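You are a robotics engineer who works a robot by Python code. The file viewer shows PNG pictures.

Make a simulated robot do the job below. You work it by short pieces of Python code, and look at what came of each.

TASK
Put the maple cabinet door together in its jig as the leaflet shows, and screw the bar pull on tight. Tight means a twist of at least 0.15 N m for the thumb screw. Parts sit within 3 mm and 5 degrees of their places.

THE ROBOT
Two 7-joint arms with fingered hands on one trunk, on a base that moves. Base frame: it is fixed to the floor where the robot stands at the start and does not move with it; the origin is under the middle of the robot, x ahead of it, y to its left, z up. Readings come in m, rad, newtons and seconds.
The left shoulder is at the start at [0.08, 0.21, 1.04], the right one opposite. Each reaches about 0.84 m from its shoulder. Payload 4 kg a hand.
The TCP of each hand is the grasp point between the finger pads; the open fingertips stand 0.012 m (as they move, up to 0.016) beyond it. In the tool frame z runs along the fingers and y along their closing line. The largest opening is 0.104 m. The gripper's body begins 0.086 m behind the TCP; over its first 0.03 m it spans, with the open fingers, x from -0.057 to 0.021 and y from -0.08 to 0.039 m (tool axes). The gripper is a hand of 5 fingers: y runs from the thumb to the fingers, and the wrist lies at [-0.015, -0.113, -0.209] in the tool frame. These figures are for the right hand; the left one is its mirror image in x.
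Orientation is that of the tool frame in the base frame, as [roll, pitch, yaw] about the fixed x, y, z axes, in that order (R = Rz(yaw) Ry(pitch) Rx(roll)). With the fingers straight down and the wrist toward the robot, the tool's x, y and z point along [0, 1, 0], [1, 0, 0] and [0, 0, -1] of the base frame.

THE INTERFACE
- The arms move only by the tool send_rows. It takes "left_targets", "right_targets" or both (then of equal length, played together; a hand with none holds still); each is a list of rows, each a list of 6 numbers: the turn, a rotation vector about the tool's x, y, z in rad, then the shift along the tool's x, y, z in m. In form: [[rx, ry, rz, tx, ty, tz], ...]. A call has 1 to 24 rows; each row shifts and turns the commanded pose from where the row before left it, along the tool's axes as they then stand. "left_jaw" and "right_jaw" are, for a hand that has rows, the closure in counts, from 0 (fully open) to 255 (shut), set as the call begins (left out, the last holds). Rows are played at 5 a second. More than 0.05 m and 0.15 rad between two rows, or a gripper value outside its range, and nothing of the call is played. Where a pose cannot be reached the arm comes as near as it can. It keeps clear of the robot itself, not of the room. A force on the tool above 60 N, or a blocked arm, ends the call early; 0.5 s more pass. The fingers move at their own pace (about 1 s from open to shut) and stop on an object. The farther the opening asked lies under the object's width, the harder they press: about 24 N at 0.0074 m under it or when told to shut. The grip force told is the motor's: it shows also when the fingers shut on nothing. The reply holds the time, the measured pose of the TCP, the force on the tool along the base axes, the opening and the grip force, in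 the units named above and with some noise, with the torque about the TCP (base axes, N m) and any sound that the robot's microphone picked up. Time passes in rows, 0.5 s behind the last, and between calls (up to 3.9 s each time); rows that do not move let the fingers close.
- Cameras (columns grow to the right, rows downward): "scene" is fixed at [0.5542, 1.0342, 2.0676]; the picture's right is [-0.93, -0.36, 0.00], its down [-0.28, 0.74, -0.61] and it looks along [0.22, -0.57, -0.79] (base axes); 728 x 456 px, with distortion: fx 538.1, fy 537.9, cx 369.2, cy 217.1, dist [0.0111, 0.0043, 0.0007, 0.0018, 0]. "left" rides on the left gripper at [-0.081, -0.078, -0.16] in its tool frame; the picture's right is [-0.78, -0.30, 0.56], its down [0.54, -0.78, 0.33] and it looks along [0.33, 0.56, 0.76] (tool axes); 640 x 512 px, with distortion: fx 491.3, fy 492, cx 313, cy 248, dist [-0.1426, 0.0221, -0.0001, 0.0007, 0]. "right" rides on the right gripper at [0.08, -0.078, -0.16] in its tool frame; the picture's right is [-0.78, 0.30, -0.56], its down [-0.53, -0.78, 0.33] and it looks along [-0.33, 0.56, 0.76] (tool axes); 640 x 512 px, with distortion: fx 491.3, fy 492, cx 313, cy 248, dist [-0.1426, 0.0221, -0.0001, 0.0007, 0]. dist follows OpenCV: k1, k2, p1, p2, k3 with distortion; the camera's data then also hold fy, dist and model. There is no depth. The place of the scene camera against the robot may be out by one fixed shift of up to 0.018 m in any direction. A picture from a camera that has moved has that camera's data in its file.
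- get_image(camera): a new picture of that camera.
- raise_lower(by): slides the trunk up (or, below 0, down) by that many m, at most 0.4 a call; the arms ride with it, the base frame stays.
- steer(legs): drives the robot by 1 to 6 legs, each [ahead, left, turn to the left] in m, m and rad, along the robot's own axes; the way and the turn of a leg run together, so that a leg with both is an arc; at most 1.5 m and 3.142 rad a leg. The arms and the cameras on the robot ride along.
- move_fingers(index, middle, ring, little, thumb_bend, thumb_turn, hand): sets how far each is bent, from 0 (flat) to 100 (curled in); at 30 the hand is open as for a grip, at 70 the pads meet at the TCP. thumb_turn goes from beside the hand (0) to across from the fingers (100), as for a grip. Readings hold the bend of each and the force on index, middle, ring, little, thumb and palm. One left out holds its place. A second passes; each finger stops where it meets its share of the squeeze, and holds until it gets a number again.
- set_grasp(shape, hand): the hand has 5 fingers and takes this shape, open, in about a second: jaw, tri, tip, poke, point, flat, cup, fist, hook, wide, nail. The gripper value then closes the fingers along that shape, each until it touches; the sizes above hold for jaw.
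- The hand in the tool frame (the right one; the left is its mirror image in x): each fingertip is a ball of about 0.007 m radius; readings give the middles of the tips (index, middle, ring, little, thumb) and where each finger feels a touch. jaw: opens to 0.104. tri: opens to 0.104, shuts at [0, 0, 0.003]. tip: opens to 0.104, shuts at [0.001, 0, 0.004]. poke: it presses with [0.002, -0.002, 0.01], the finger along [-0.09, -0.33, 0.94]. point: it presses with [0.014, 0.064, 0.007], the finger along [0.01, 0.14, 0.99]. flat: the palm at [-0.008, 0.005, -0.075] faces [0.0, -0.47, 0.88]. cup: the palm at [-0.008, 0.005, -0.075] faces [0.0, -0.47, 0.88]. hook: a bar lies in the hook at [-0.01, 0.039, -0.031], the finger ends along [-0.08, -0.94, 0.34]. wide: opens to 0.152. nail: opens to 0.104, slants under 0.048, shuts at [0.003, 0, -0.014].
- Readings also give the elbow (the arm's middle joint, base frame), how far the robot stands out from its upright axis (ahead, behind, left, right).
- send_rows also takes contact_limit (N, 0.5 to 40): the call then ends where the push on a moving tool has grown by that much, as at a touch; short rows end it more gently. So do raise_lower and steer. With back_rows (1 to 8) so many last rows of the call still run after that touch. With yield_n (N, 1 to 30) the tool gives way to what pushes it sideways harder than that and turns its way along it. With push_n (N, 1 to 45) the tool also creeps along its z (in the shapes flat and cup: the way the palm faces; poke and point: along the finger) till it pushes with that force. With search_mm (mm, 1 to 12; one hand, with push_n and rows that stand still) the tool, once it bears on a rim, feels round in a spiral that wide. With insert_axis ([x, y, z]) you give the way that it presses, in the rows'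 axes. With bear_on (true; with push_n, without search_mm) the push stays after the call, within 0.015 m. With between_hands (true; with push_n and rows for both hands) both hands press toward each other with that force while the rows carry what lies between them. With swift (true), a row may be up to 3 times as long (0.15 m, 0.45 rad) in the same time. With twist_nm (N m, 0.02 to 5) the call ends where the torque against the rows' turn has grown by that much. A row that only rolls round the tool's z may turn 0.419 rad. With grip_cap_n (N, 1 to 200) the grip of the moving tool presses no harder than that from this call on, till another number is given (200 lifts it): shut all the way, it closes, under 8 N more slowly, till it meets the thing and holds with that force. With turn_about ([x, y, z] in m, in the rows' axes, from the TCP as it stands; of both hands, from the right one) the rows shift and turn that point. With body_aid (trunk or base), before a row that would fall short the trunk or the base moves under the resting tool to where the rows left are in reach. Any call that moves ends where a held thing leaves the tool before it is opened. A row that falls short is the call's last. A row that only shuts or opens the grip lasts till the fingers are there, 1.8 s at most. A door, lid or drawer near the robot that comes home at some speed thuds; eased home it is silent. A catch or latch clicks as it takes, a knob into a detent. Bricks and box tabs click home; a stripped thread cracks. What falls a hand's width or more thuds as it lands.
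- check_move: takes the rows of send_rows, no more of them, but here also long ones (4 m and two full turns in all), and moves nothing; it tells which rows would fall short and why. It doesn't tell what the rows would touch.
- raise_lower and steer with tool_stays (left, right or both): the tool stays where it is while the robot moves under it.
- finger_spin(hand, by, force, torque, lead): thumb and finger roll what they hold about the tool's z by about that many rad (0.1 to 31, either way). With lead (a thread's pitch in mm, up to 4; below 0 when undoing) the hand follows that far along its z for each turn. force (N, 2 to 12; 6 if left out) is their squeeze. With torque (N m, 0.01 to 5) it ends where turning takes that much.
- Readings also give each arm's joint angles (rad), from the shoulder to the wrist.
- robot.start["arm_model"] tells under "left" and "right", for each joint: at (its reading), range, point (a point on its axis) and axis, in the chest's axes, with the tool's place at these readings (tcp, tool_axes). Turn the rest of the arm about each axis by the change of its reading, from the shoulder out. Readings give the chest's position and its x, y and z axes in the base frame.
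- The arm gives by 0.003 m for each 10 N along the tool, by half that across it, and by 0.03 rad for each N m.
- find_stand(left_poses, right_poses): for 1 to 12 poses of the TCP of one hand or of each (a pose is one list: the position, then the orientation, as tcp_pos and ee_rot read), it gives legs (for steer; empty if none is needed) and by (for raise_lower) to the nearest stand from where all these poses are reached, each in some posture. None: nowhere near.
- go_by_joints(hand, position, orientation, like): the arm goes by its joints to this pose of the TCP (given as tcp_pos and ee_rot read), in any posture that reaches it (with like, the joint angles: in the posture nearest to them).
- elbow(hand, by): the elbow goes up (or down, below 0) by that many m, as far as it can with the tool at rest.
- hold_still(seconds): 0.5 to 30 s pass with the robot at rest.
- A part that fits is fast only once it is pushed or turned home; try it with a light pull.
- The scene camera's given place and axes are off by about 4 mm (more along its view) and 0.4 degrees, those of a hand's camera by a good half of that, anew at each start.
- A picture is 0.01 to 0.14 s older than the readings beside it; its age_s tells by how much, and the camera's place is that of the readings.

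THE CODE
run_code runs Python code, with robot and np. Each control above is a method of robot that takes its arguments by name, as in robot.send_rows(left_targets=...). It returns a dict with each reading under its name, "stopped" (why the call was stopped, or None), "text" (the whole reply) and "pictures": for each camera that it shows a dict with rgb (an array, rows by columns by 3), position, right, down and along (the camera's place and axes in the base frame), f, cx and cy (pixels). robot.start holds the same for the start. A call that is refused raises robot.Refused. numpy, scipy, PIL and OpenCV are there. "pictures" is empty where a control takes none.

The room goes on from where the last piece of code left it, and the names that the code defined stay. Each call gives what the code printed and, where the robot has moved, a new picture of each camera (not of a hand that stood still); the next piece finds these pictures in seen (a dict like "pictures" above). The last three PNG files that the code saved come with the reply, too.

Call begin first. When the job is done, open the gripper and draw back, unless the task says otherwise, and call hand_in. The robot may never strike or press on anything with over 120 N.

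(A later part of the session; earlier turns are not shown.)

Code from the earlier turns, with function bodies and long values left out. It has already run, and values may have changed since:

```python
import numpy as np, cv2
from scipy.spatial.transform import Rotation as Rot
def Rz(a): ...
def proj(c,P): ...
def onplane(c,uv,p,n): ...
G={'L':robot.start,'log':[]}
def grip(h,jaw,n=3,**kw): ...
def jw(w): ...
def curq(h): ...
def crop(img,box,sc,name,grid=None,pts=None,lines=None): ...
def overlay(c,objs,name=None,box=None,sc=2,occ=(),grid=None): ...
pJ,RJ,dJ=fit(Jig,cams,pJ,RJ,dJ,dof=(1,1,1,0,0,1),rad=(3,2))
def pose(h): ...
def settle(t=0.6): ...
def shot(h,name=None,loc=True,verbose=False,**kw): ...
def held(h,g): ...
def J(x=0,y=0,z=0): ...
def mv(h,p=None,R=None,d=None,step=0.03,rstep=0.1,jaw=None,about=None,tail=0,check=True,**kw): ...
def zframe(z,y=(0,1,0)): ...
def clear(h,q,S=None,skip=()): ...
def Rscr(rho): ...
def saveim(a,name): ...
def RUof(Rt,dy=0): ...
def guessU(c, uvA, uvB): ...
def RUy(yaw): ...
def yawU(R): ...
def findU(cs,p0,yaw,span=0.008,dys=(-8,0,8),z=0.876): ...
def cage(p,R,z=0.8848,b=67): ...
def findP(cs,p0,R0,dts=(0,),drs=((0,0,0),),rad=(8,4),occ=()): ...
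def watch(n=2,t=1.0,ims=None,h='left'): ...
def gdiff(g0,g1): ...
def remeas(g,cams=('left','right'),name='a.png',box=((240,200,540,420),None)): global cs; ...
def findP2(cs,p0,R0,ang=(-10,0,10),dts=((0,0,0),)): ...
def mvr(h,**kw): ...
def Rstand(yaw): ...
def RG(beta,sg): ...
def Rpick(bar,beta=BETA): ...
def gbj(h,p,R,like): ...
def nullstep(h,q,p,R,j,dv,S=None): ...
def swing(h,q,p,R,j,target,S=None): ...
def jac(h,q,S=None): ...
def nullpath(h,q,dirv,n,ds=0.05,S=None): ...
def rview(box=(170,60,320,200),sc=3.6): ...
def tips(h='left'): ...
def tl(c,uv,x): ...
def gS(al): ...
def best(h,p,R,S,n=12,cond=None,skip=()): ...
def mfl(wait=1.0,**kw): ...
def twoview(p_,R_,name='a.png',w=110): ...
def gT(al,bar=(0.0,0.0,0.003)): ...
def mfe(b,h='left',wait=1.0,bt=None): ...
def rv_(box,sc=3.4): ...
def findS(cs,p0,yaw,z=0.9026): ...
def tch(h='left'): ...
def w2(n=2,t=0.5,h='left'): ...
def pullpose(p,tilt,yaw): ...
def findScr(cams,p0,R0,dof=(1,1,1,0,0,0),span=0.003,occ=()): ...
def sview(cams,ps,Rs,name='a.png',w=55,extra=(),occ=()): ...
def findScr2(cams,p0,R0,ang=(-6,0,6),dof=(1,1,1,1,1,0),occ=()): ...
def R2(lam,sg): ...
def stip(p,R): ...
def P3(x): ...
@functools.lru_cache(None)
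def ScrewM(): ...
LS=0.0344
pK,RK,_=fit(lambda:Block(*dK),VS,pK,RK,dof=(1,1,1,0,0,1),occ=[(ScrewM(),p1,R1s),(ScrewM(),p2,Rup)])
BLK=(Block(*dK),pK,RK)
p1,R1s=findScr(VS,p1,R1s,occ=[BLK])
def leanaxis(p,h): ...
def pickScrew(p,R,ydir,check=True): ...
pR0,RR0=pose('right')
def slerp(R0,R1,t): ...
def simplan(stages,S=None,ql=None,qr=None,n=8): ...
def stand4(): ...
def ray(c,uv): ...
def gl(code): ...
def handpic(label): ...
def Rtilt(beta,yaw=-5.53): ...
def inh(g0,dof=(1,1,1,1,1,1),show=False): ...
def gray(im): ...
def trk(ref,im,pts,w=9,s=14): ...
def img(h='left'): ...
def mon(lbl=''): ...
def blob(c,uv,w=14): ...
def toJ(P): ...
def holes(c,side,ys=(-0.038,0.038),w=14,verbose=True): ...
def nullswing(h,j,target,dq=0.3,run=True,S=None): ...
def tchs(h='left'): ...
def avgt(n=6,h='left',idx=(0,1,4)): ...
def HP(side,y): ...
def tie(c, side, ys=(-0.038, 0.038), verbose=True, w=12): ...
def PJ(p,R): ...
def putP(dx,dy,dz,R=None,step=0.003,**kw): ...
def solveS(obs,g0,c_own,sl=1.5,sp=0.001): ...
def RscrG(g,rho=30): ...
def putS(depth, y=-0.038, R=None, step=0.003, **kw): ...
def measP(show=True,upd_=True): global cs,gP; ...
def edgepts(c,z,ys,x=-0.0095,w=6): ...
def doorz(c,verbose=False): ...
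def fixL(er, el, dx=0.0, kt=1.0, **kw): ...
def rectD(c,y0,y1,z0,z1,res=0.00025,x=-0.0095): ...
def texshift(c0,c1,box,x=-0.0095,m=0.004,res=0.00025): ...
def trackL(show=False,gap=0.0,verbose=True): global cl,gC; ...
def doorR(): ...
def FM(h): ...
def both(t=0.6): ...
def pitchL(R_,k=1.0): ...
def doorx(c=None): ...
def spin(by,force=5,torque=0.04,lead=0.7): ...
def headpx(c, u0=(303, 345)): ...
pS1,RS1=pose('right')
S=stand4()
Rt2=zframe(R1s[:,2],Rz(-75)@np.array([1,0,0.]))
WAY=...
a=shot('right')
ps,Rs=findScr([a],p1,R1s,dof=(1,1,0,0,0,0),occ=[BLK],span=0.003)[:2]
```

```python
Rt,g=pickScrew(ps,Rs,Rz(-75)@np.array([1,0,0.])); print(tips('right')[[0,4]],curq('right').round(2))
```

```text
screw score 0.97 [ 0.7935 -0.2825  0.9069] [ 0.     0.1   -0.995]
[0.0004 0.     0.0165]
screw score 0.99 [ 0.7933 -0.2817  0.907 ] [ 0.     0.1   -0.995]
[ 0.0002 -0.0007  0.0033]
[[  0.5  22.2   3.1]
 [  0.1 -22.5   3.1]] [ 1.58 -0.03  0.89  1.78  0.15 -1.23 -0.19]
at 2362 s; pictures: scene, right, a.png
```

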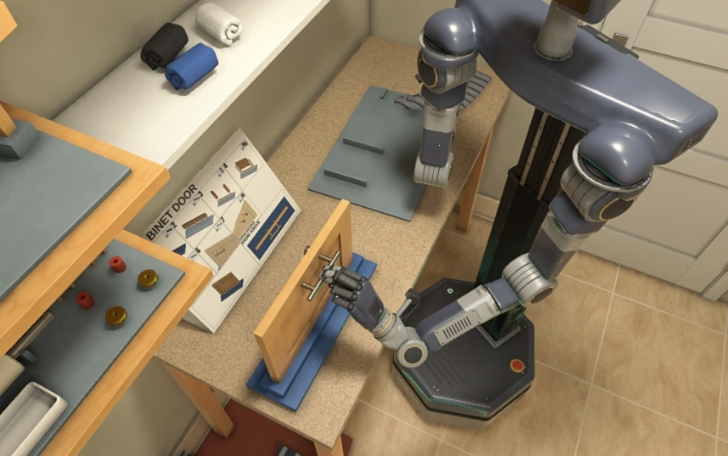

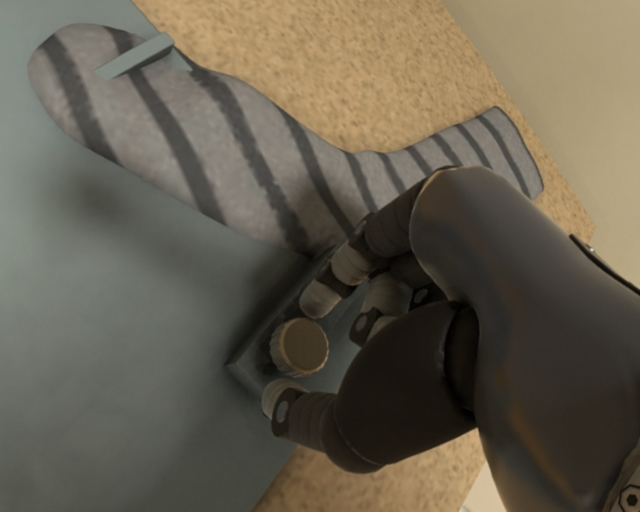

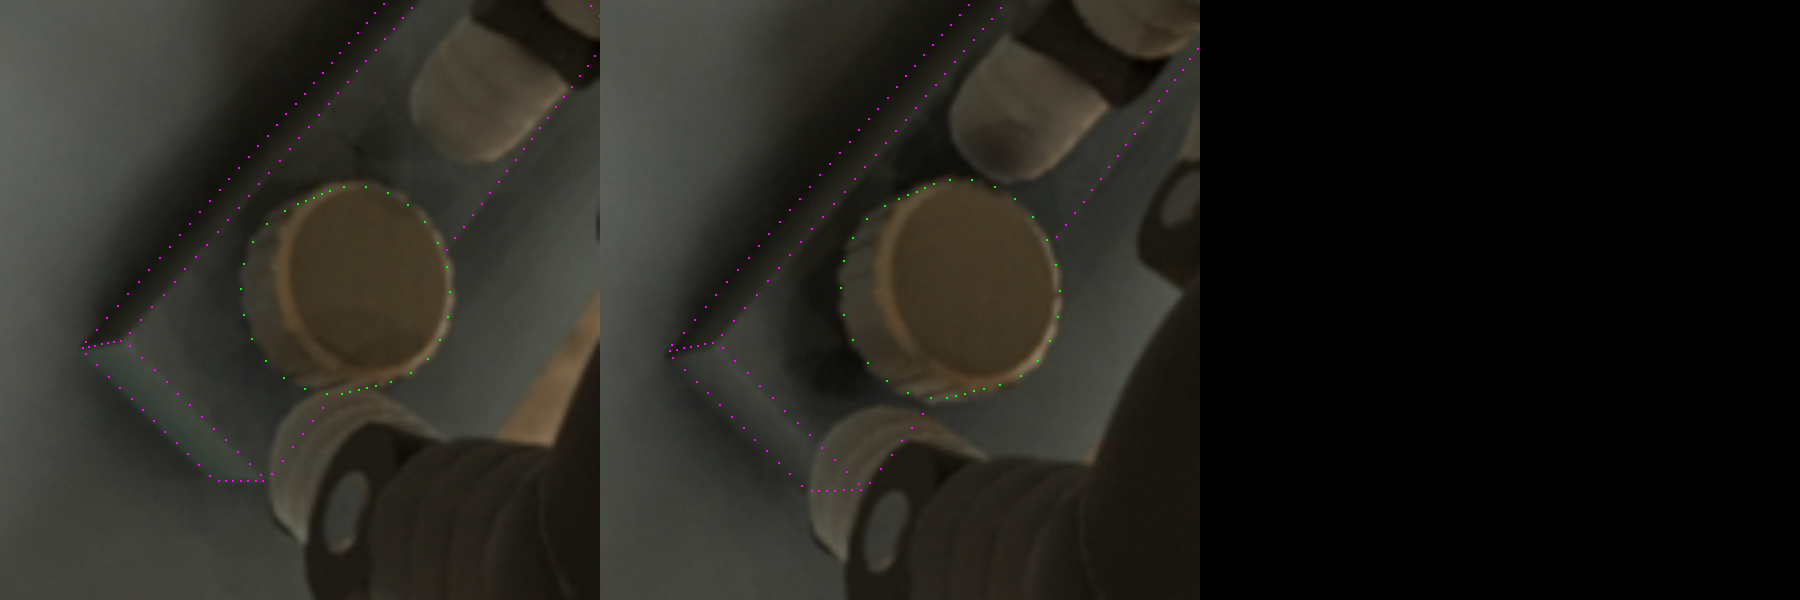

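```python
mv('right',d=Rt@np.array([0.0001,-0.0006,-0.0006]),step=0.001)
grip('right',jw(0.026),3); grip('right',255,4,grip_cap_n=6); avgt(3,'right',(0,4))
mv('right',d=-Rt[:,2]*0.008,step=0.002,contact_limit=3); w2(1,0.5,'right')
mvr('right',d=-Rt[:,2]*0.045,step=0.004); settle(); w2(1,0.5,'right')
a=shot('right'); gR=(np.array([0.0001,-0.0001,0.0039]),np.eye(3)); ps,Rs=held('right',gR)
overlay(a,[(ScrewM(),ps,Rs),BLK],name='a.png',box=(170,280,350,430),sc=6,grid=10)
```

```text
touch [[1.1, 10.2, 3.9], [0.1, -11.9, 2.9]] tips [[1.6, 13.9, 3.5], [-0.2, -18.5, 2.5]] dz [0.4 0.4] ff [5.5, 5.6] F [-0.15  0.03  0.  ]
  ff [5.9, 0.0, 5.7] tips [[1.4, 15.2, 3.1], [-7.8, -1.9, -58.8], [0.9, -17.1, 3.1]] touch  [[1.2, 10.1, 4.0], -, -, -, [0.8, -11.7, 3.0]] F [0.02, 0.02, -0.3]
  ff [5.7, 0.0, 5.6] tips [[1.4, 15.2, 3.1], [-7.8, -1.9, -58.8], [0.9, -17.1, 3.1]] touch  [[1.6, 10.0, 3.8], -, -, -, [0.1, -12.3, 2.7]] F [-0.08, 0.28, -0.96]
at 2372 s; pictures: scene, right, a.png
```

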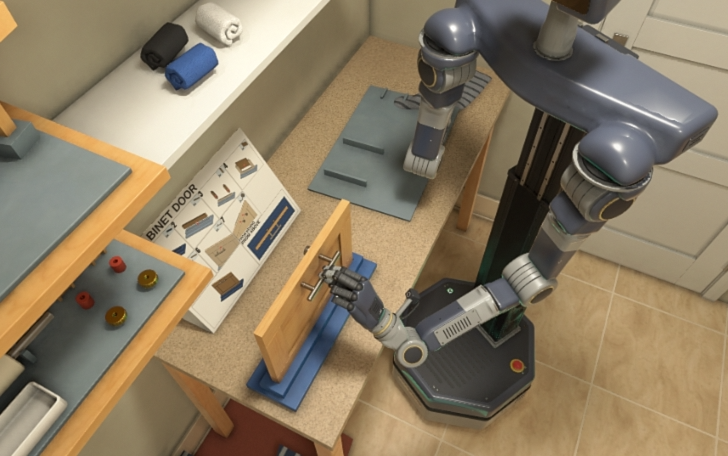

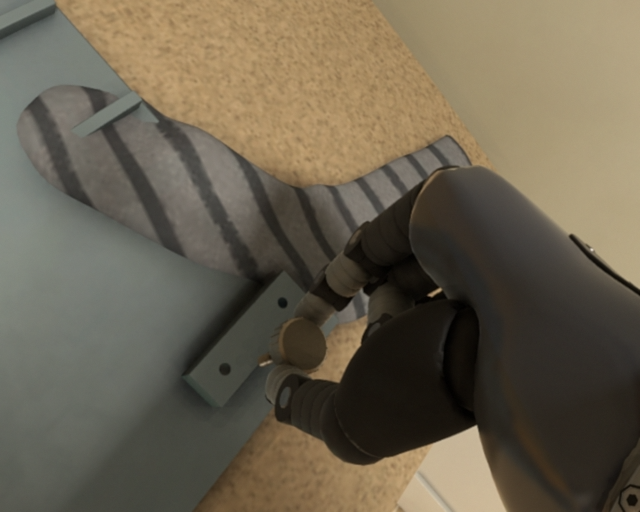

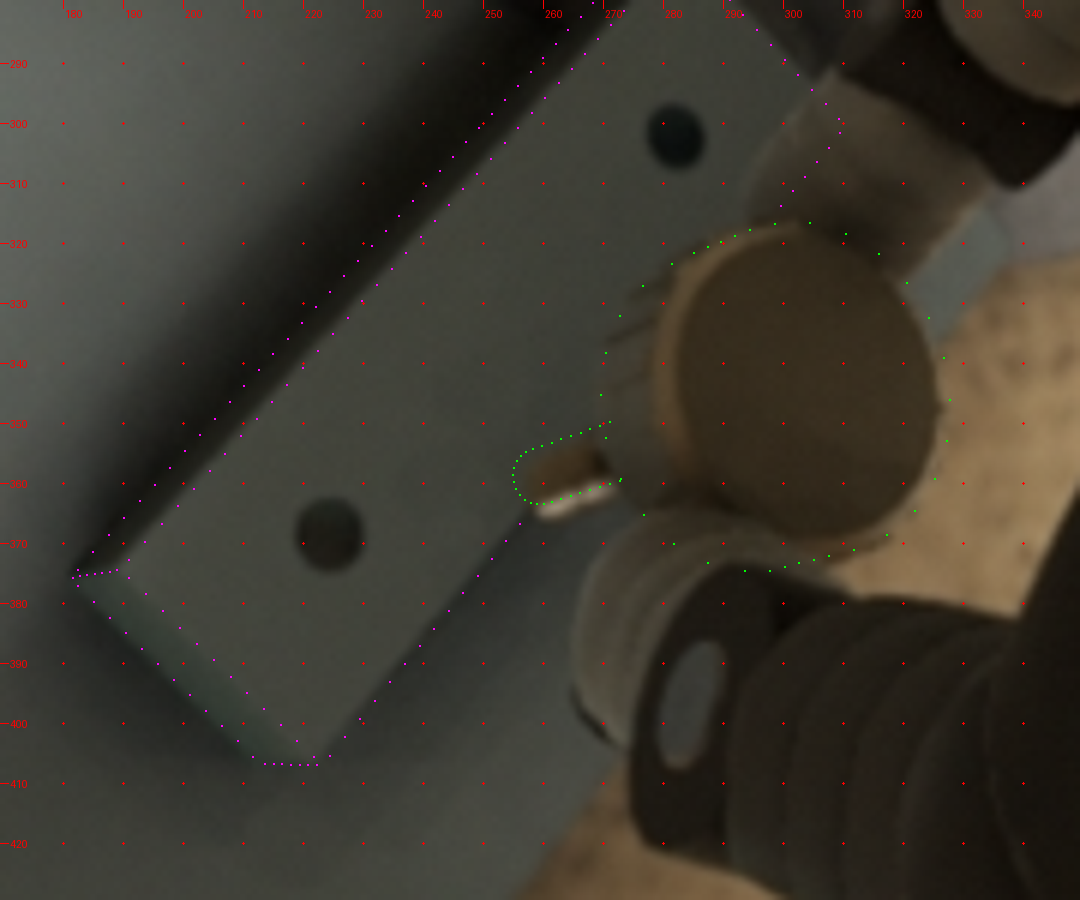

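```python
mvr('right',p=WAY[4][0]+np.array([0.0,0,0.01]),R=WAY[4][1],step=0.01)
for w in WAY[3::-1]:
    mvr('right',p=w[0],R=w[1],step=0.012,rstep=0.05); both(0.5); print(curq('right').round(2),G['L']['right_elbow'],G['L']['chest position'][2])
er,el,p_,R_=trackL()
for rho in (20,30,45):
    print(rho,best('right',J(0.024,0.0385,0.2105),Rscr(rho),stand4(),n=8,skip=('door',))[:2])
```

```text
FR [ 0.28  0.19 -0.28] FL [-0.23  0.75  0.15] ffR [5.6, 5.6] ffL [6.2, 4.2, 10.9]
[ 1.25  0.02  0.62  2.05  0.12 -1.43 -0.18] [0.7288, 0.0816, 1.0512] 1.3513
   FR [-0.22  0.38  0.03] FL [-0.03 -0.05 -0.29] ffR [5.4, 5.6] ffL [6.5, 4.3, 11.2]
[ 0.95 -0.28  0.32  2.2   0.34 -1.05 -0.28] [0.6346, 0.0709, 1.0651] 1.3513
   FR [-0.15 -0.15 -0.25] FL [-0.17 -0.02 -0.26] ffR [5.4, 5.6] ffL [7.2, 3.6, 11.1]
[ 0.95 -0.46  0.1   2.12  1.36 -0.88 -1.33] [0.5829, 0.0654, 1.094] 1.351
   FR [-0.67  0.12  0.06] FL [ 0.12 -0.1  -0.97] ffR [5.6, 5.5] ffL [6.2, 4.0, 11.0]
[ 0.77  0.18  0.03  1.75  1.27 -1.63  0.78] [0.7677, 0.0709, 1.0499] 1.3501
 t 2397 sc 0.94 0.92 0.90 right [-0.01 -0.08 -0.79] left [-0.65 -0.08 -0.36] dir [ 1.     0.008 -0.003] dy12 0.01
20 [(0.45, [0.33, 0.9, -0.4, 0.62, 1.68, -1.55, 0.19], [0.92, 0.19, 1.15], (0.054, 'leaf', 12)), (0.05, [0.34, 0.9, -0.41, 0.61, -1.46, 1.55, -2.95], [0.92, 0.19, 1.15], (0.054, 'leaf', 12))]
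30 [(0.45, [0.36, 0.93, -0.49, 0.64, 1.66, -1.56, 0.38], [0.93, 0.19, 1.16], (0.063, 'leaf', 12)), (0.24, [0.34, 0.93, -0.44, 0.64, -1.53, 1.57, -2.76], [0.92, 0.19, 1.16], (0.063, 'leaf', 12))]
45 [(0.44, [0.47, 1.12, -1.13, 0.62, -1.04, 1.46, -2.56], [0.98, 0.17, 1.21], (0.058, 'bracket', 12)), (0.41, [0.36, 1.01, -0.61, 0.62, 1.64, -1.6, 0.63], [0.94, 0.19, 1.18], (0.058, 'bracket', 12))]
at 2397 s; pictures: scene, right
```

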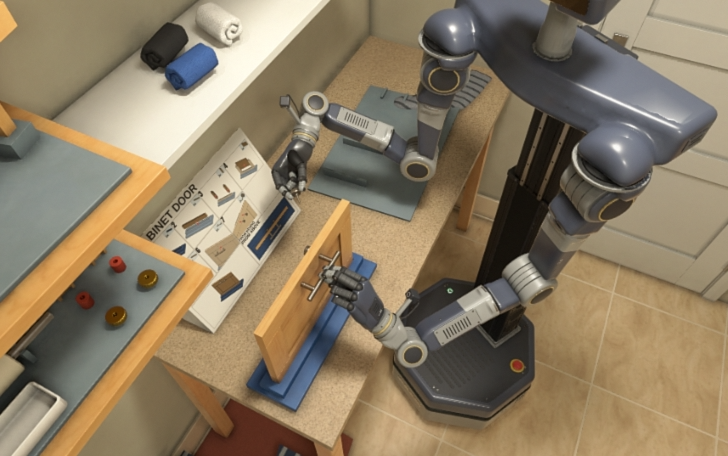

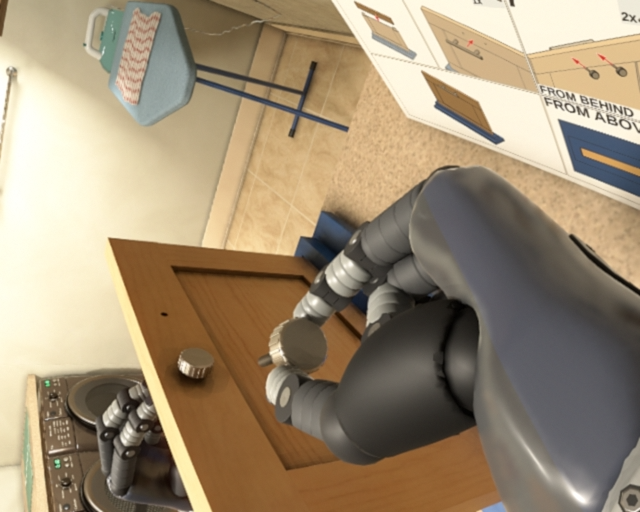

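```python
W2=[(J(0.085,-0.09,0.222),Rz(-25)@Rscr(30)),(J(0.074,-0.005,0.222),Rz(-12)@Rscr(30)),(J(0.060,0.036,0.212),Rscr(30))]
Q=simplan([{'right':w} for w in W2],S=stand4())
mvr('right',p=W2[0][0],R=W2[0][1],step=0.01,rstep=0.04); print(curq('right').round(2))
if curq('right')[2]>-0.3: nullswing('right',2,-0.6)
for w in W2[1:]:
    mvr('right',p=w[0],R=w[1],step=0.008,rstep=0.03); both(0.5); print(curq('right').round(2),clear('right',curq('right')),G['L']['chest position'][2])
settle(); cr=shot('right'); print(headpx(cr),tch('right')); crop(cr['rgb'],(230,305,335,385),12,'b.png',grid=5)
```

```text
['right'] gap 0.190
     left err 0.0000 mg 0.52 (0.054, 'door', 13) [-0.88  0.41  1.14  1.03  1.99 -1.49 -2.1 ]
     right err 0.0000 mg 0.39 (0.072, 'leaf', 20) [ 1.02  0.5  -0.68  1.43  1.54 -1.48  0.72]
['right'] gap 0.156
     left err 0.0000 mg 0.52 (0.054, 'door', 13) [-0.89  0.41  1.15  1.03  1.99 -1.49 -2.1 ]
     right err 0.0000 mg 0.54 (0.048, 'bracket', 21) [ 0.68  0.81 -0.71  0.97  1.74 -1.44  0.55]
['right'] gap 0.145
     left err 0.0000 mg 0.51 (0.054, 'door', 13) [-0.89  0.42  1.16  1.03  1.98 -1.5  -2.09]
     right err 0.0000 mg 0.39 (0.033, 'leaf', 12) [ 0.39  1.06 -0.65  0.43  1.82 -1.59  0.27]
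[ 0.66  0.41 -0.13  1.46  1.34 -1.66  0.7 ]
[ 0.8   0.43 -0.36  1.45  1.41 -1.59  0.72] err 0.0000 mg 0.42 [0.844 0.075 1.069] (0.072, 'leaf', 20)
[ 0.97  0.46 -0.6   1.45  1.5  -1.51  0.73] err 0.0000 mg 0.49 [0.856 0.053 1.074] (0.072, 'leaf', 20)
now [ 0.92  0.44 -0.52  1.46  1.47 -1.54  0.73] [0.8463, 0.062, 1.0734]
   FR [ 0.02 -0.15 -0.34] FL [ 0.23 -0.05 -1.94] ffR [5.4, 5.4] ffL [4.8, 4.4, 10.8]
[ 0.62  0.75 -0.55  1.02  1.62 -1.49  0.58] (0.051, 'bracket', 21) 1.351
   FR [ 0.15 -0.4  -0.39] FL [-0.19 -0.34 -1.51] ffR [5.5, 5.4] ffL [4.8, 4.4, 10.8]
[ 0.39  1.   -0.54  0.53  1.7  -1.6   0.32] (0.036, 'leaf', 12) 1.3511
(array([303.18, 343.12]), np.int64(1853))  [[1.5, 10.2, 3.6], -, -, -, [1.2, -11.8, 3.1]]
at 2410 s; pictures: scene, right, b.png
```

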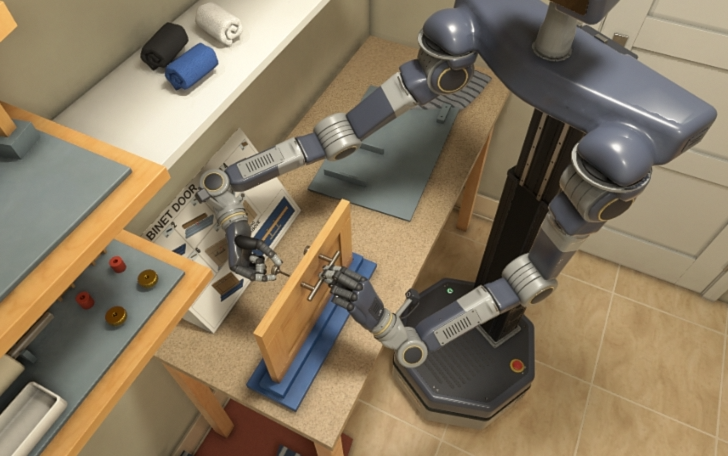

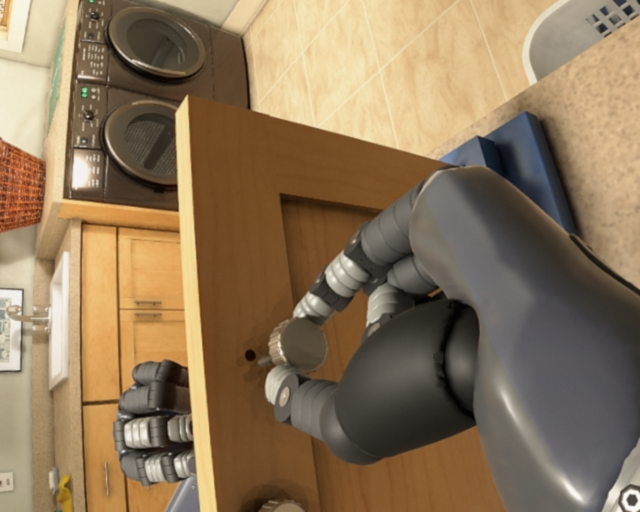

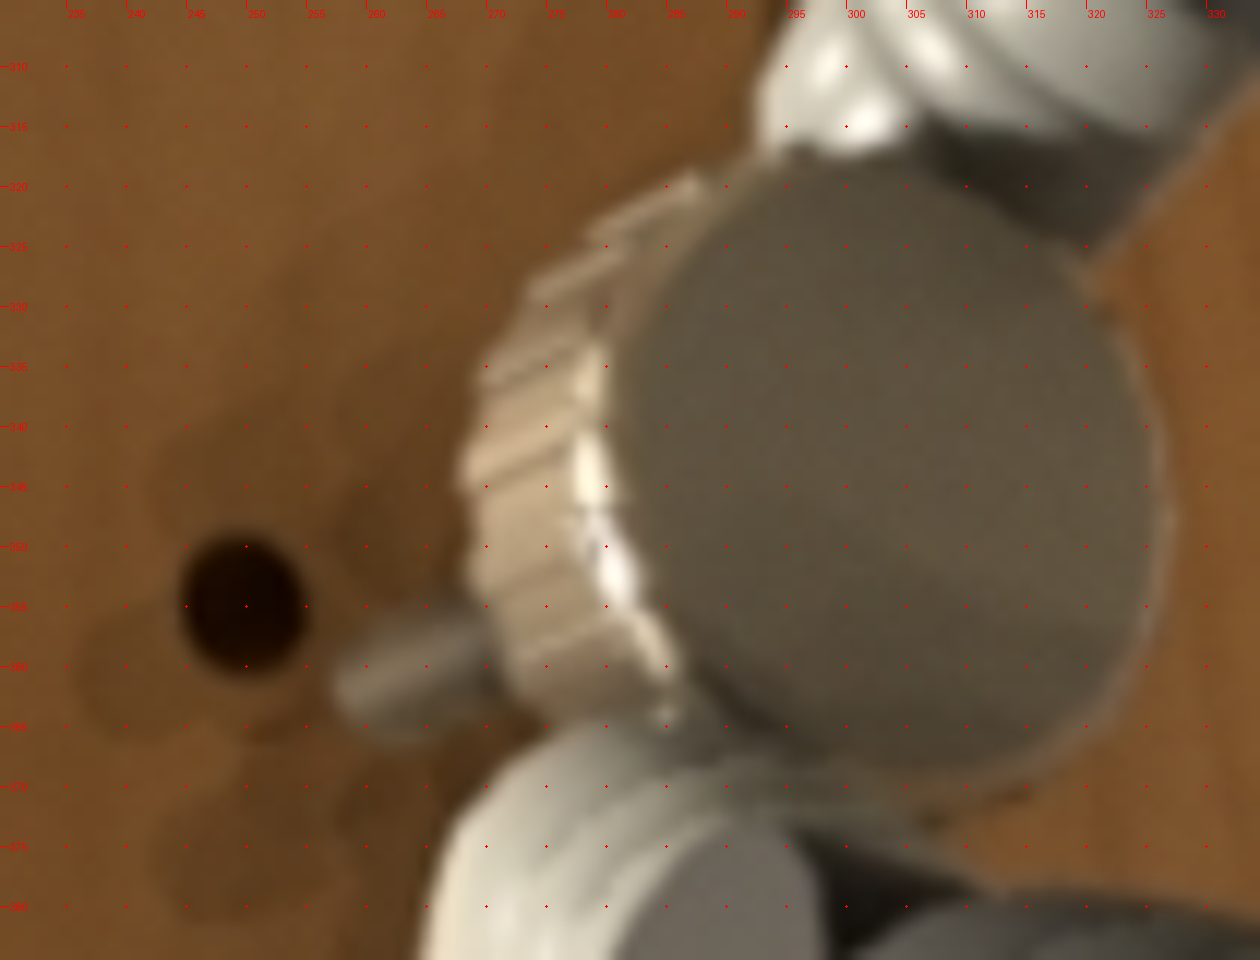

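```python
gR,ps,Rs=solveS([(cr,LS,(260.9,361.4)),(cr,-0.0045,(303.9,344.3))],(np.array([0.0002,-0.0005,0.0042]),np.eye(3)),cr,sp=0.0005)
hb=blob(cr,(250,355),6)[0]; Hq=toJ(onplane(cr,hb,J(0.0105,0,0),RJ[:,0])); print(hb,(Hq*1000).round(1))
dcmd=toJ(pose('right')[0])-toJ(cr['tcp'][0]); print('cmd-seen',(dcmd*1000).round(1))
DS=Hq+dcmd-toJ(HP(1,0.038)); print((DS*1000).round(1))
putS(-0.006,y=0.038,step=0.002); putS(-0.0025,y=0.038,step=0.0015); settle()
cr=shot('right'); print('tip px',proj(cr,cr['tcp'][0]+cr['tcp'][1]@(gR[0]+gR[1][:,2]*LS)),'tip+2.5',proj(cr,cr['tcp'][0]+cr['tcp'][1]@(gR[0]+gR[1][:,2]*(LS+0.0025))))
crop(cr['rgb'],(235,335,295,385),16,'b.png',grid=5); er,el,p_,R_=trackL()
```

```text
res [-0.  -0.   0.   0.   0.   0.  -0.   0.  -0.5  0.   0. ]
head [ 0.2 -0.5  4.2] axis [-0.046 -0.     0.999] tip [-1.4 -0.5 38.5]
[249.9604 354.9307] [ 10.5  39.7 210.6]
cmd-seen [0. 0. 0.]
[ 1.   1.2 -0.6]
tip px [[260.8863 361.3956]] tip+2.5 [[258.5303 362.3244]]
 t 2412 sc 0.93 0.91 0.91 right [-0.02 -0.16 -0.85] left [-0.64 -0.17 -0.43] dir [ 1.     0.008 -0.004] dy12 0.11
at 2412 s; pictures: scene, right, b.png
```

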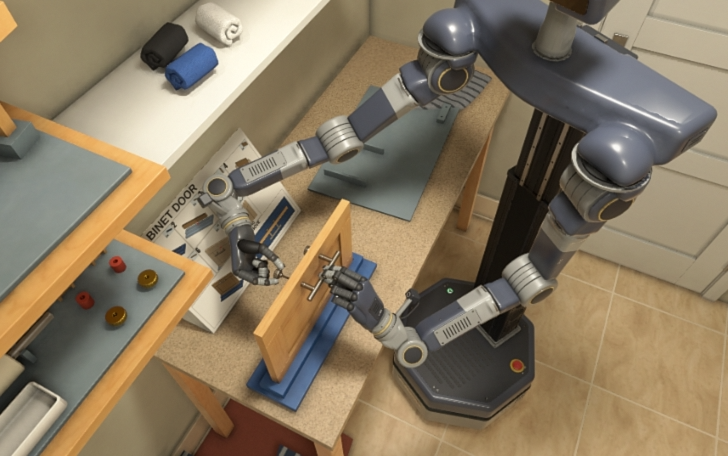

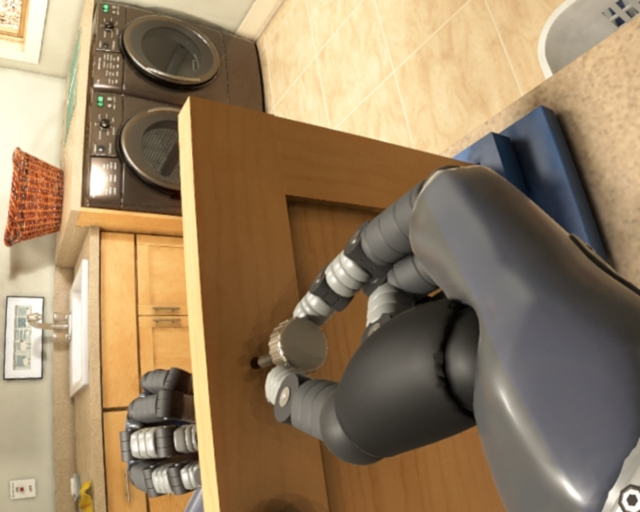

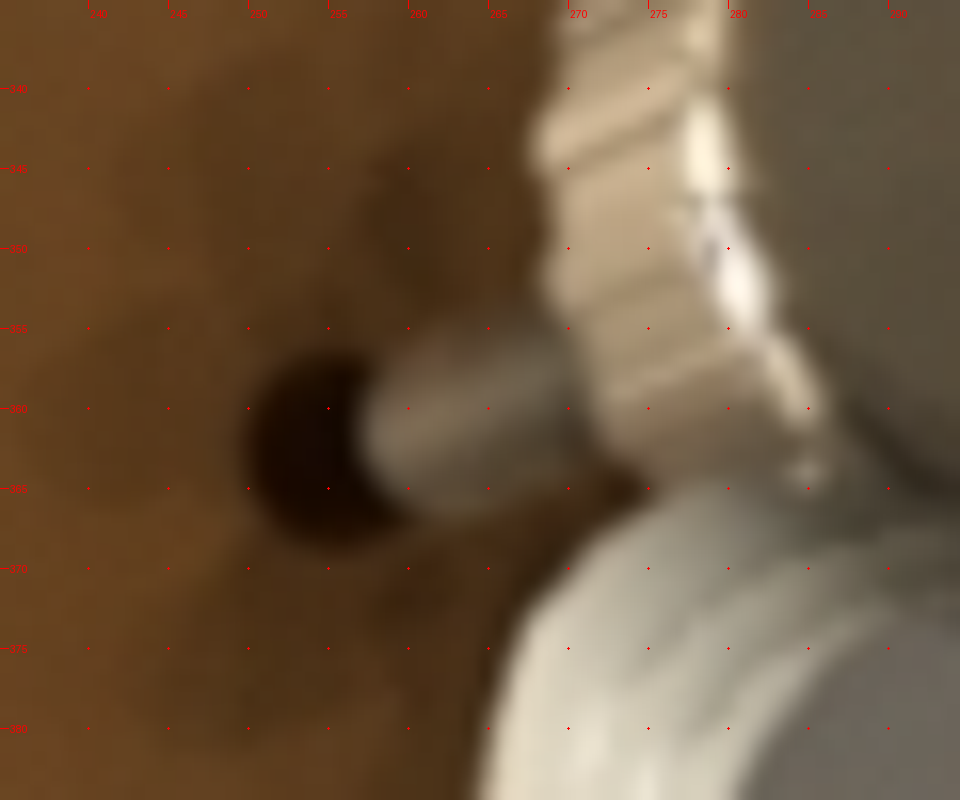

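```python
Pt=cr['tcp'][0]+cr['tcp'][1]@(gR[0]+gR[1][:,2]*(LS+0.0025)); Ph=onplane(cr,(255.3,362.5),Pt,RJ[:,0]); dd_=(Ph-Pt)@RJ; print((dd_*1000).round(2))
DS=DS+dd_*0.9
putS(-0.0015,y=0.038,step=0.001); settle()
cr=shot('right'); print('tip+1.5',proj(cr,cr['tcp'][0]+cr['tcp'][1]@(gR[0]+gR[1][:,2]*(LS+0.0015))))
crop(cr['rgb'],(235,335,295,385),16,'b.png',grid=5); both()
```

```text
[-0.    0.01  1.65]
tip+1.5 [[259.4676 361.9549]]
   FR [-0.09 -0.14 -0.68] FL [-0.22 -0.1  -0.91] ffR [5.5, 5.2] ffL [6.2, 4.3, 11.3]
at 2415 s; pictures: scene, right, b.png
```

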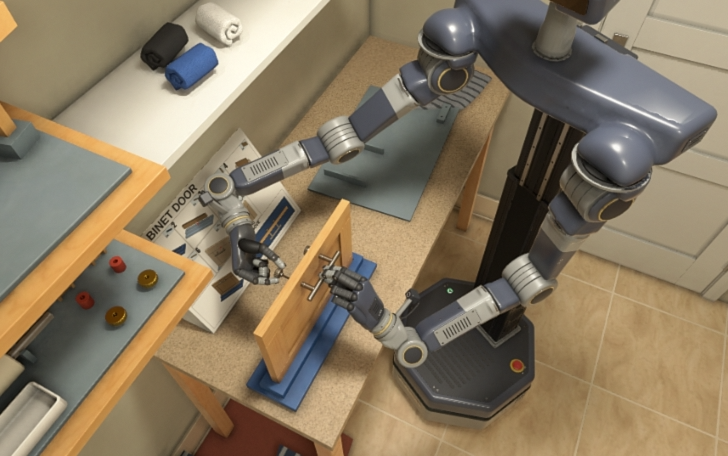

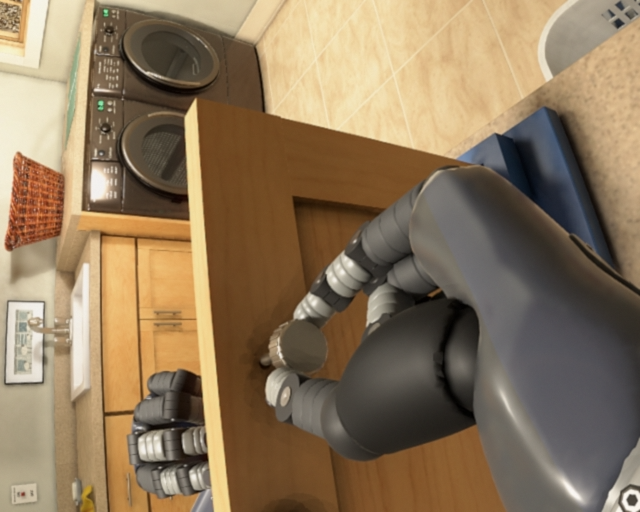

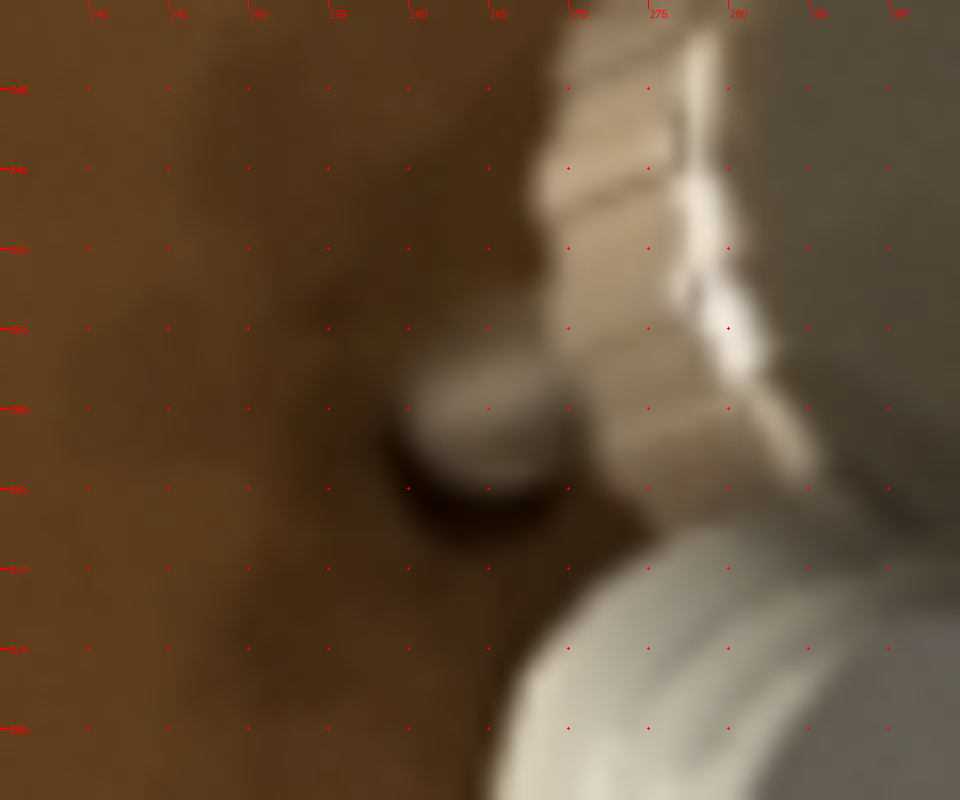

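```python
settle(); cr=shot('right'); print(headpx(cr),tch('right'),tips('right')[[0,4]])
print('cmd',(toJ(pose('right')[0])*1000).round(1),'read',(toJ(cr['read'][0])*1000).round(1),'tcp',(toJ(cr['tcp'][0])*1000).round(1), np.degrees(Rot.from_matrix(cr['read'][1]@pose('right')[1].T).as_rotvec()@RJ).round(2))
print(curq('right').round(3))
crop(cr['rgb'],(230,305,335,385),12,'b.png',grid=5)
```

```text
(array([303.85, 342.78]), np.int64(1806))  [[1.9, 10.1, 4.1], -, -, -, [0.8, -11.1, 2.7]] [[  0.   14.6   3.8]
 [  0.6 -17.    3.3]]
cmd [ 49.9  40.2 211.8] read [ 49.4  40.6 212.5] tcp [ 49.9  40.2 211.8] [0.09 0.02 0.01]
[ 0.384  0.963 -0.517  0.569  1.717 -1.573  0.351]
at 2415 s; pictures: scene, b.png
```

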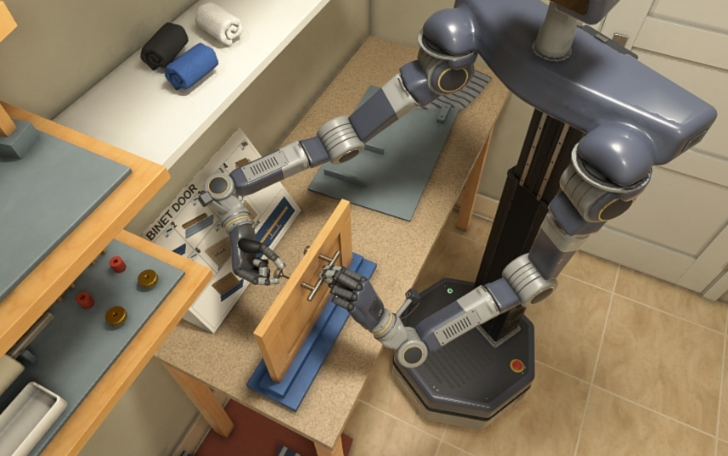

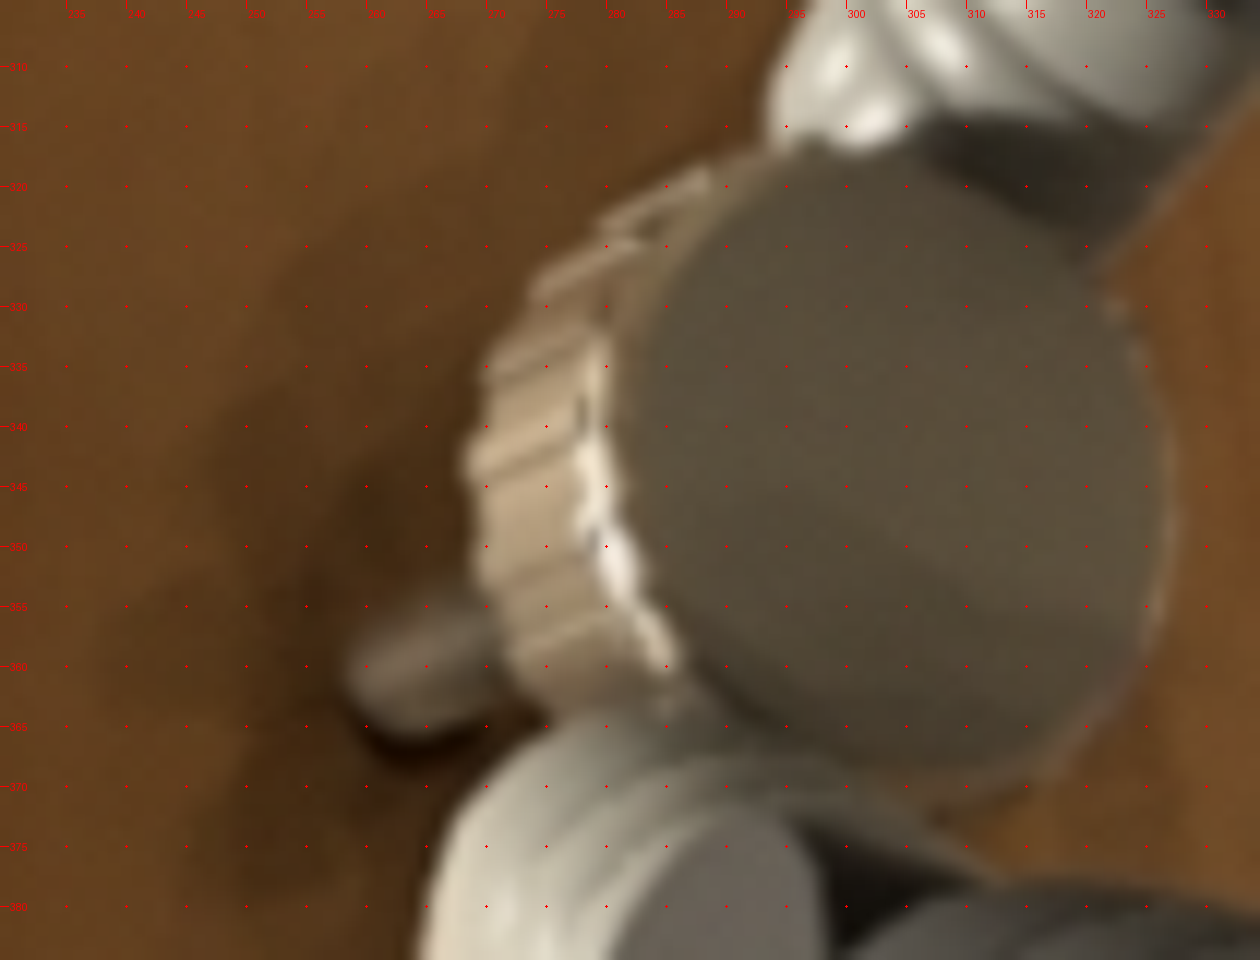

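```python
DS=DS+np.array([0,-0.0005,-0.0008])
putS(-0.0012,y=0.038,step=0.001); settle(); cr=shot('right')
crop(cr['rgb'],(235,335,295,385),16,'b.png',grid=5); both()
```

```text
FR [ 0.08 -0.12 -0.02] FL [-0.22 -0.19 -0.87] ffR [5.6, 5.3] ffL [6.2, 4.2, 11.3]
at 2417 s; pictures: scene, b.png
```

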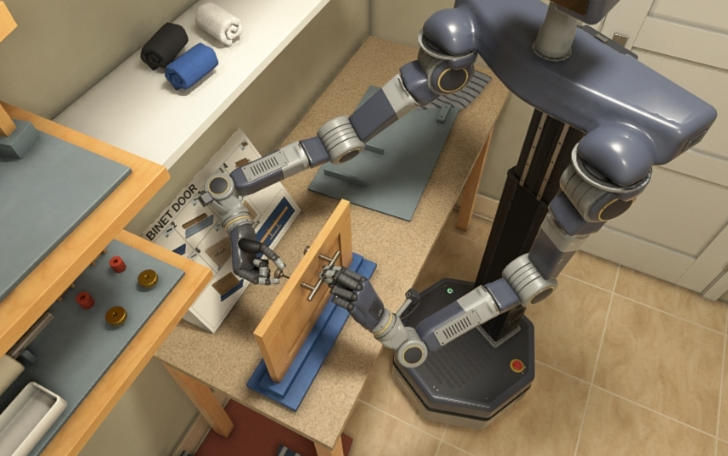

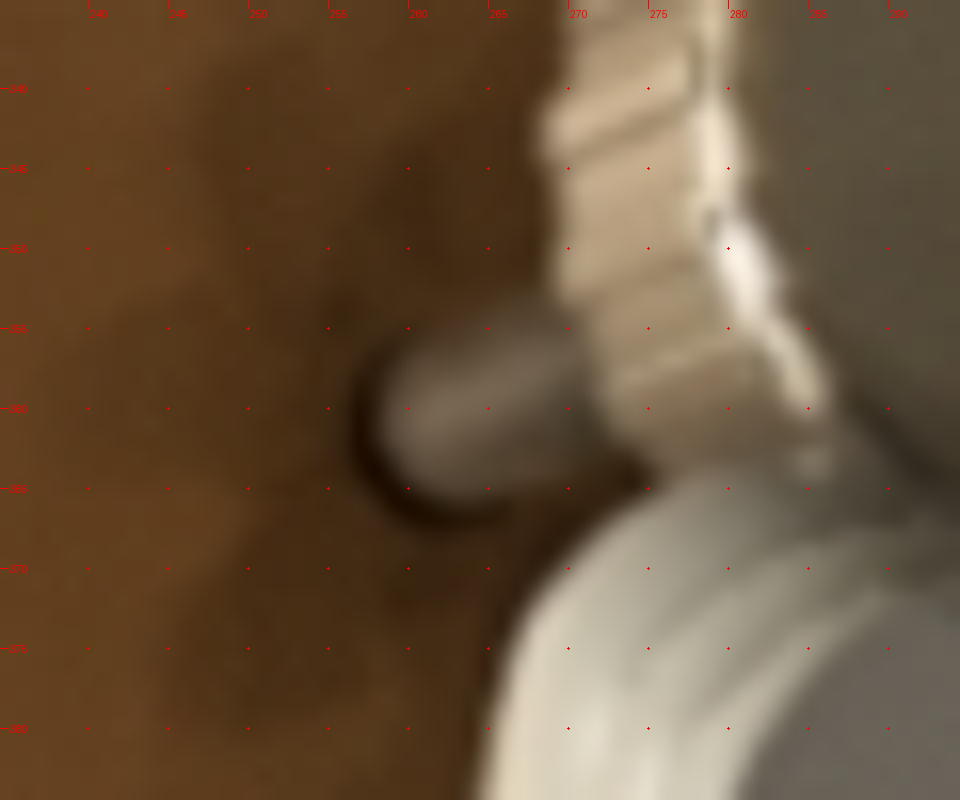

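```python
for d_ in (0.001,0.003,0.006,0.010,0.015,0.018,0.0192,0.0204,0.0212,0.0219):
    r=putS(d_,y=0.038,step=0.001,contact_limit=1.8); dep=d_; print(d_,G['L']['stopped']); both()
    if abs(FM('right')[0])>0.9: break
er,el,p_,R_=trackL()
cr=shot('right'); print(headpx(cr)); crop(cr['rgb'],(235,310,345,390),9,'b.png',grid=10)
```

```text
0.001 None
   FR [-0.05 -0.18 -0.18] FL [-0.04  0.51 -1.08] ffR [5.4, 5.4] ffL [6.3, 3.7, 11.2]
0.003 None
   FR [ 0.03  0.01 -0.53] FL [ 0.05  0.45 -0.84] ffR [5.5, 5.3] ffL [6.4, 3.8, 11.1]
0.006 None
   FR [ 0.07 -0.22 -0.17] FL [ 0.02  0.53 -1.  ] ffR [5.5, 5.2] ffL [6.3, 3.8, 11.2]
0.01 None
   FR [ 0.02  0.2  -0.27] FL [-0.21  0.03 -1.25] ffR [5.5, 5.2] ffL [6.3, 3.8, 11.2]
0.015 None
   FR [-0.05  0.58 -0.44] FL [-0.18  0.01 -1.  ] ffR [5.7, 5.1] ffL [5.7, 3.9, 10.9]
0.018 None
   FR [-0.14  0.02 -0.07] FL [ 0.25 -0.31 -1.41] ffR [5.4, 5.3] ffL [5.7, 4.5, 11.5]
0.0192 None
   FR [-0.08 -0.09 -0.44] FL [ 0.16 -0.05 -1.53] ffR [5.3, 4.9] ffL [5.0, 4.5, 11.1]
0.0204 None
   FR [ 0.01  0.46 -1.12] FL [ 0.06 -0.43 -1.6 ] ffR [5.3, 4.7] ffL [5.1, 4.6, 11.3]
0.0212 None
   FR [ 0.27  0.88 -1.6 ] FL [-0.01 -0.56 -1.53] ffR [5.8, 4.5] ffL [5.0, 4.5, 11.1]
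0.0219 None
   FR [-0.27  0.81 -0.86] FL [-0.07 -0.63 -1.32] ffR [5.8, 4.6] ffL [5.1, 4.6, 11.1]
 t 2432 sc 0.94 0.91 0.90 right [-0.09 -0.08 -0.96] left [-0.56 -0.09 -0.57] dir [ 1.     0.006 -0.008] dy12 -0.06
(array([304.28, 343.27]), np.int64(1867))
at 2432 s; pictures: scene, right, b.png
```

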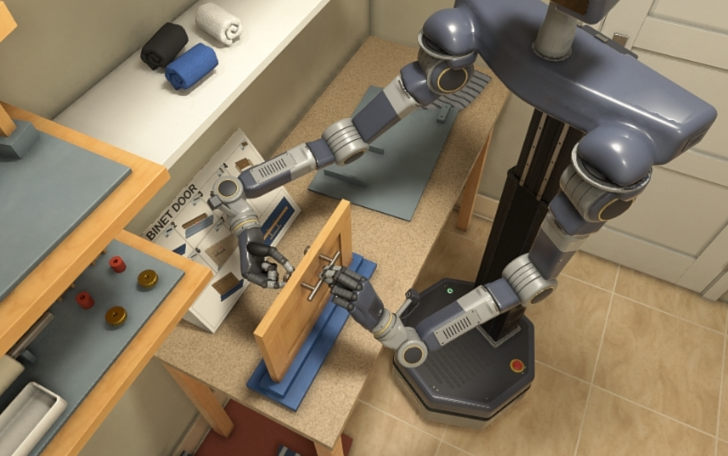

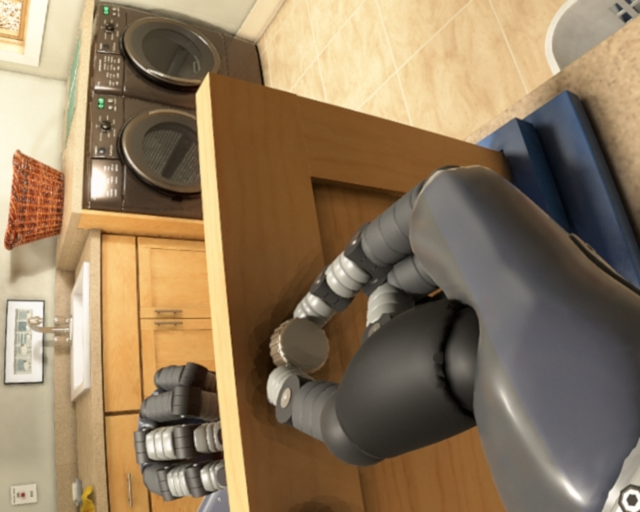

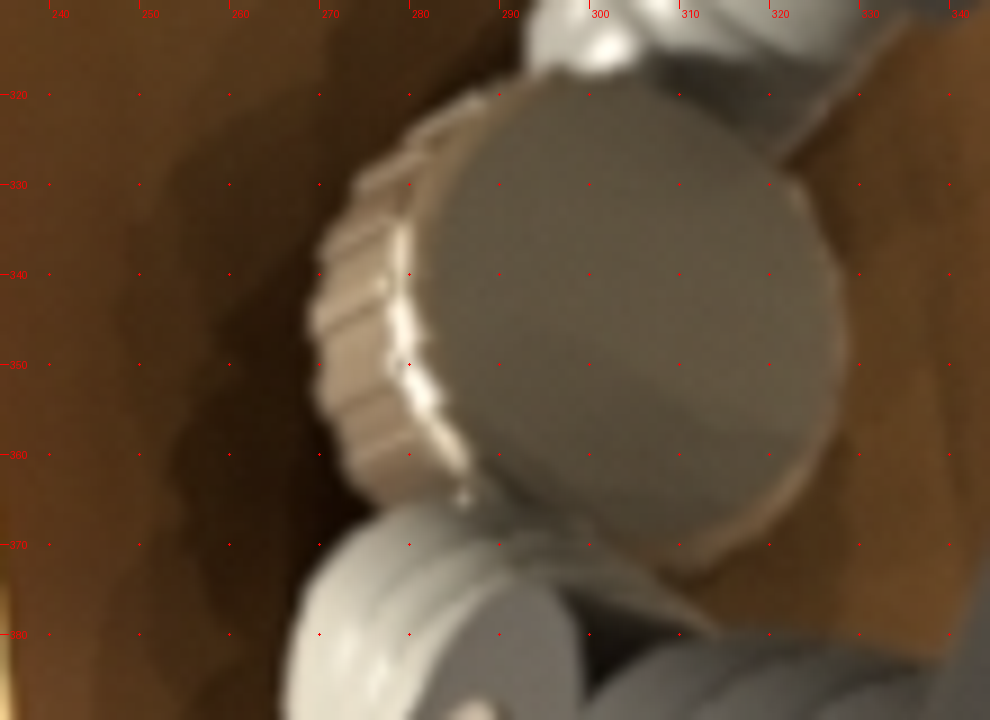

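```python
DS=DS+np.array([0,0.0003,-0.0004])
for d_ in (0.0222,0.0227,0.0232,0.0237,0.0242):
    r=putS(d_,y=0.038,step=0.001,contact_limit=1.8); dep=d_; print(d_,G['L']['stopped']); both(1.0)
    if FM('right')[0]>0.7: break
er,el,p_,R_=trackL(); print(tch('right'))
```

```text
0.0222 None
   FR [-0.2   0.17 -0.35] FL [ 0.55 -0.89 -1.31] ffR [5.1, 4.9] ffL [5.1, 4.7, 11.0]
0.0227 None
   FR [ 0.21  0.23 -0.32] FL [ 0.46 -0.28 -1.39] ffR [5.1, 4.9] ffL [4.5, 4.9, 11.0]
0.0232 None
   FR [ 0.38  0.52 -0.55] FL [-0.19 -0.34 -1.5 ] ffR [5.5, 4.6] ffL [4.6, 4.9, 10.9]
0.0237 None
   FR [ 0.62 -0.06 -0.64] FL [-0.15 -0.21 -1.02] ffR [5.3, 4.9] ffL [4.5, 5.0, 11.0]
0.0242 None
   FR [ 1.98  0.82 -0.4 ] FL [-1.81 -0.89 -1.72] ffR [5.9, 5.0] ffL [4.7, 5.4, 11.5]
 t 2440 sc 0.93 0.91 0.90 right [ 0.07 -0.16 -0.69] left [-0.72 -0.17  0.21] dir [ 1.     0.01  -0.001] dy12 0.17
 [[0.3, 10.7, 4.0], -, -, -, [-0.2, -11.4, 2.4]]
at 2439 s; pictures: scene, right, left
```

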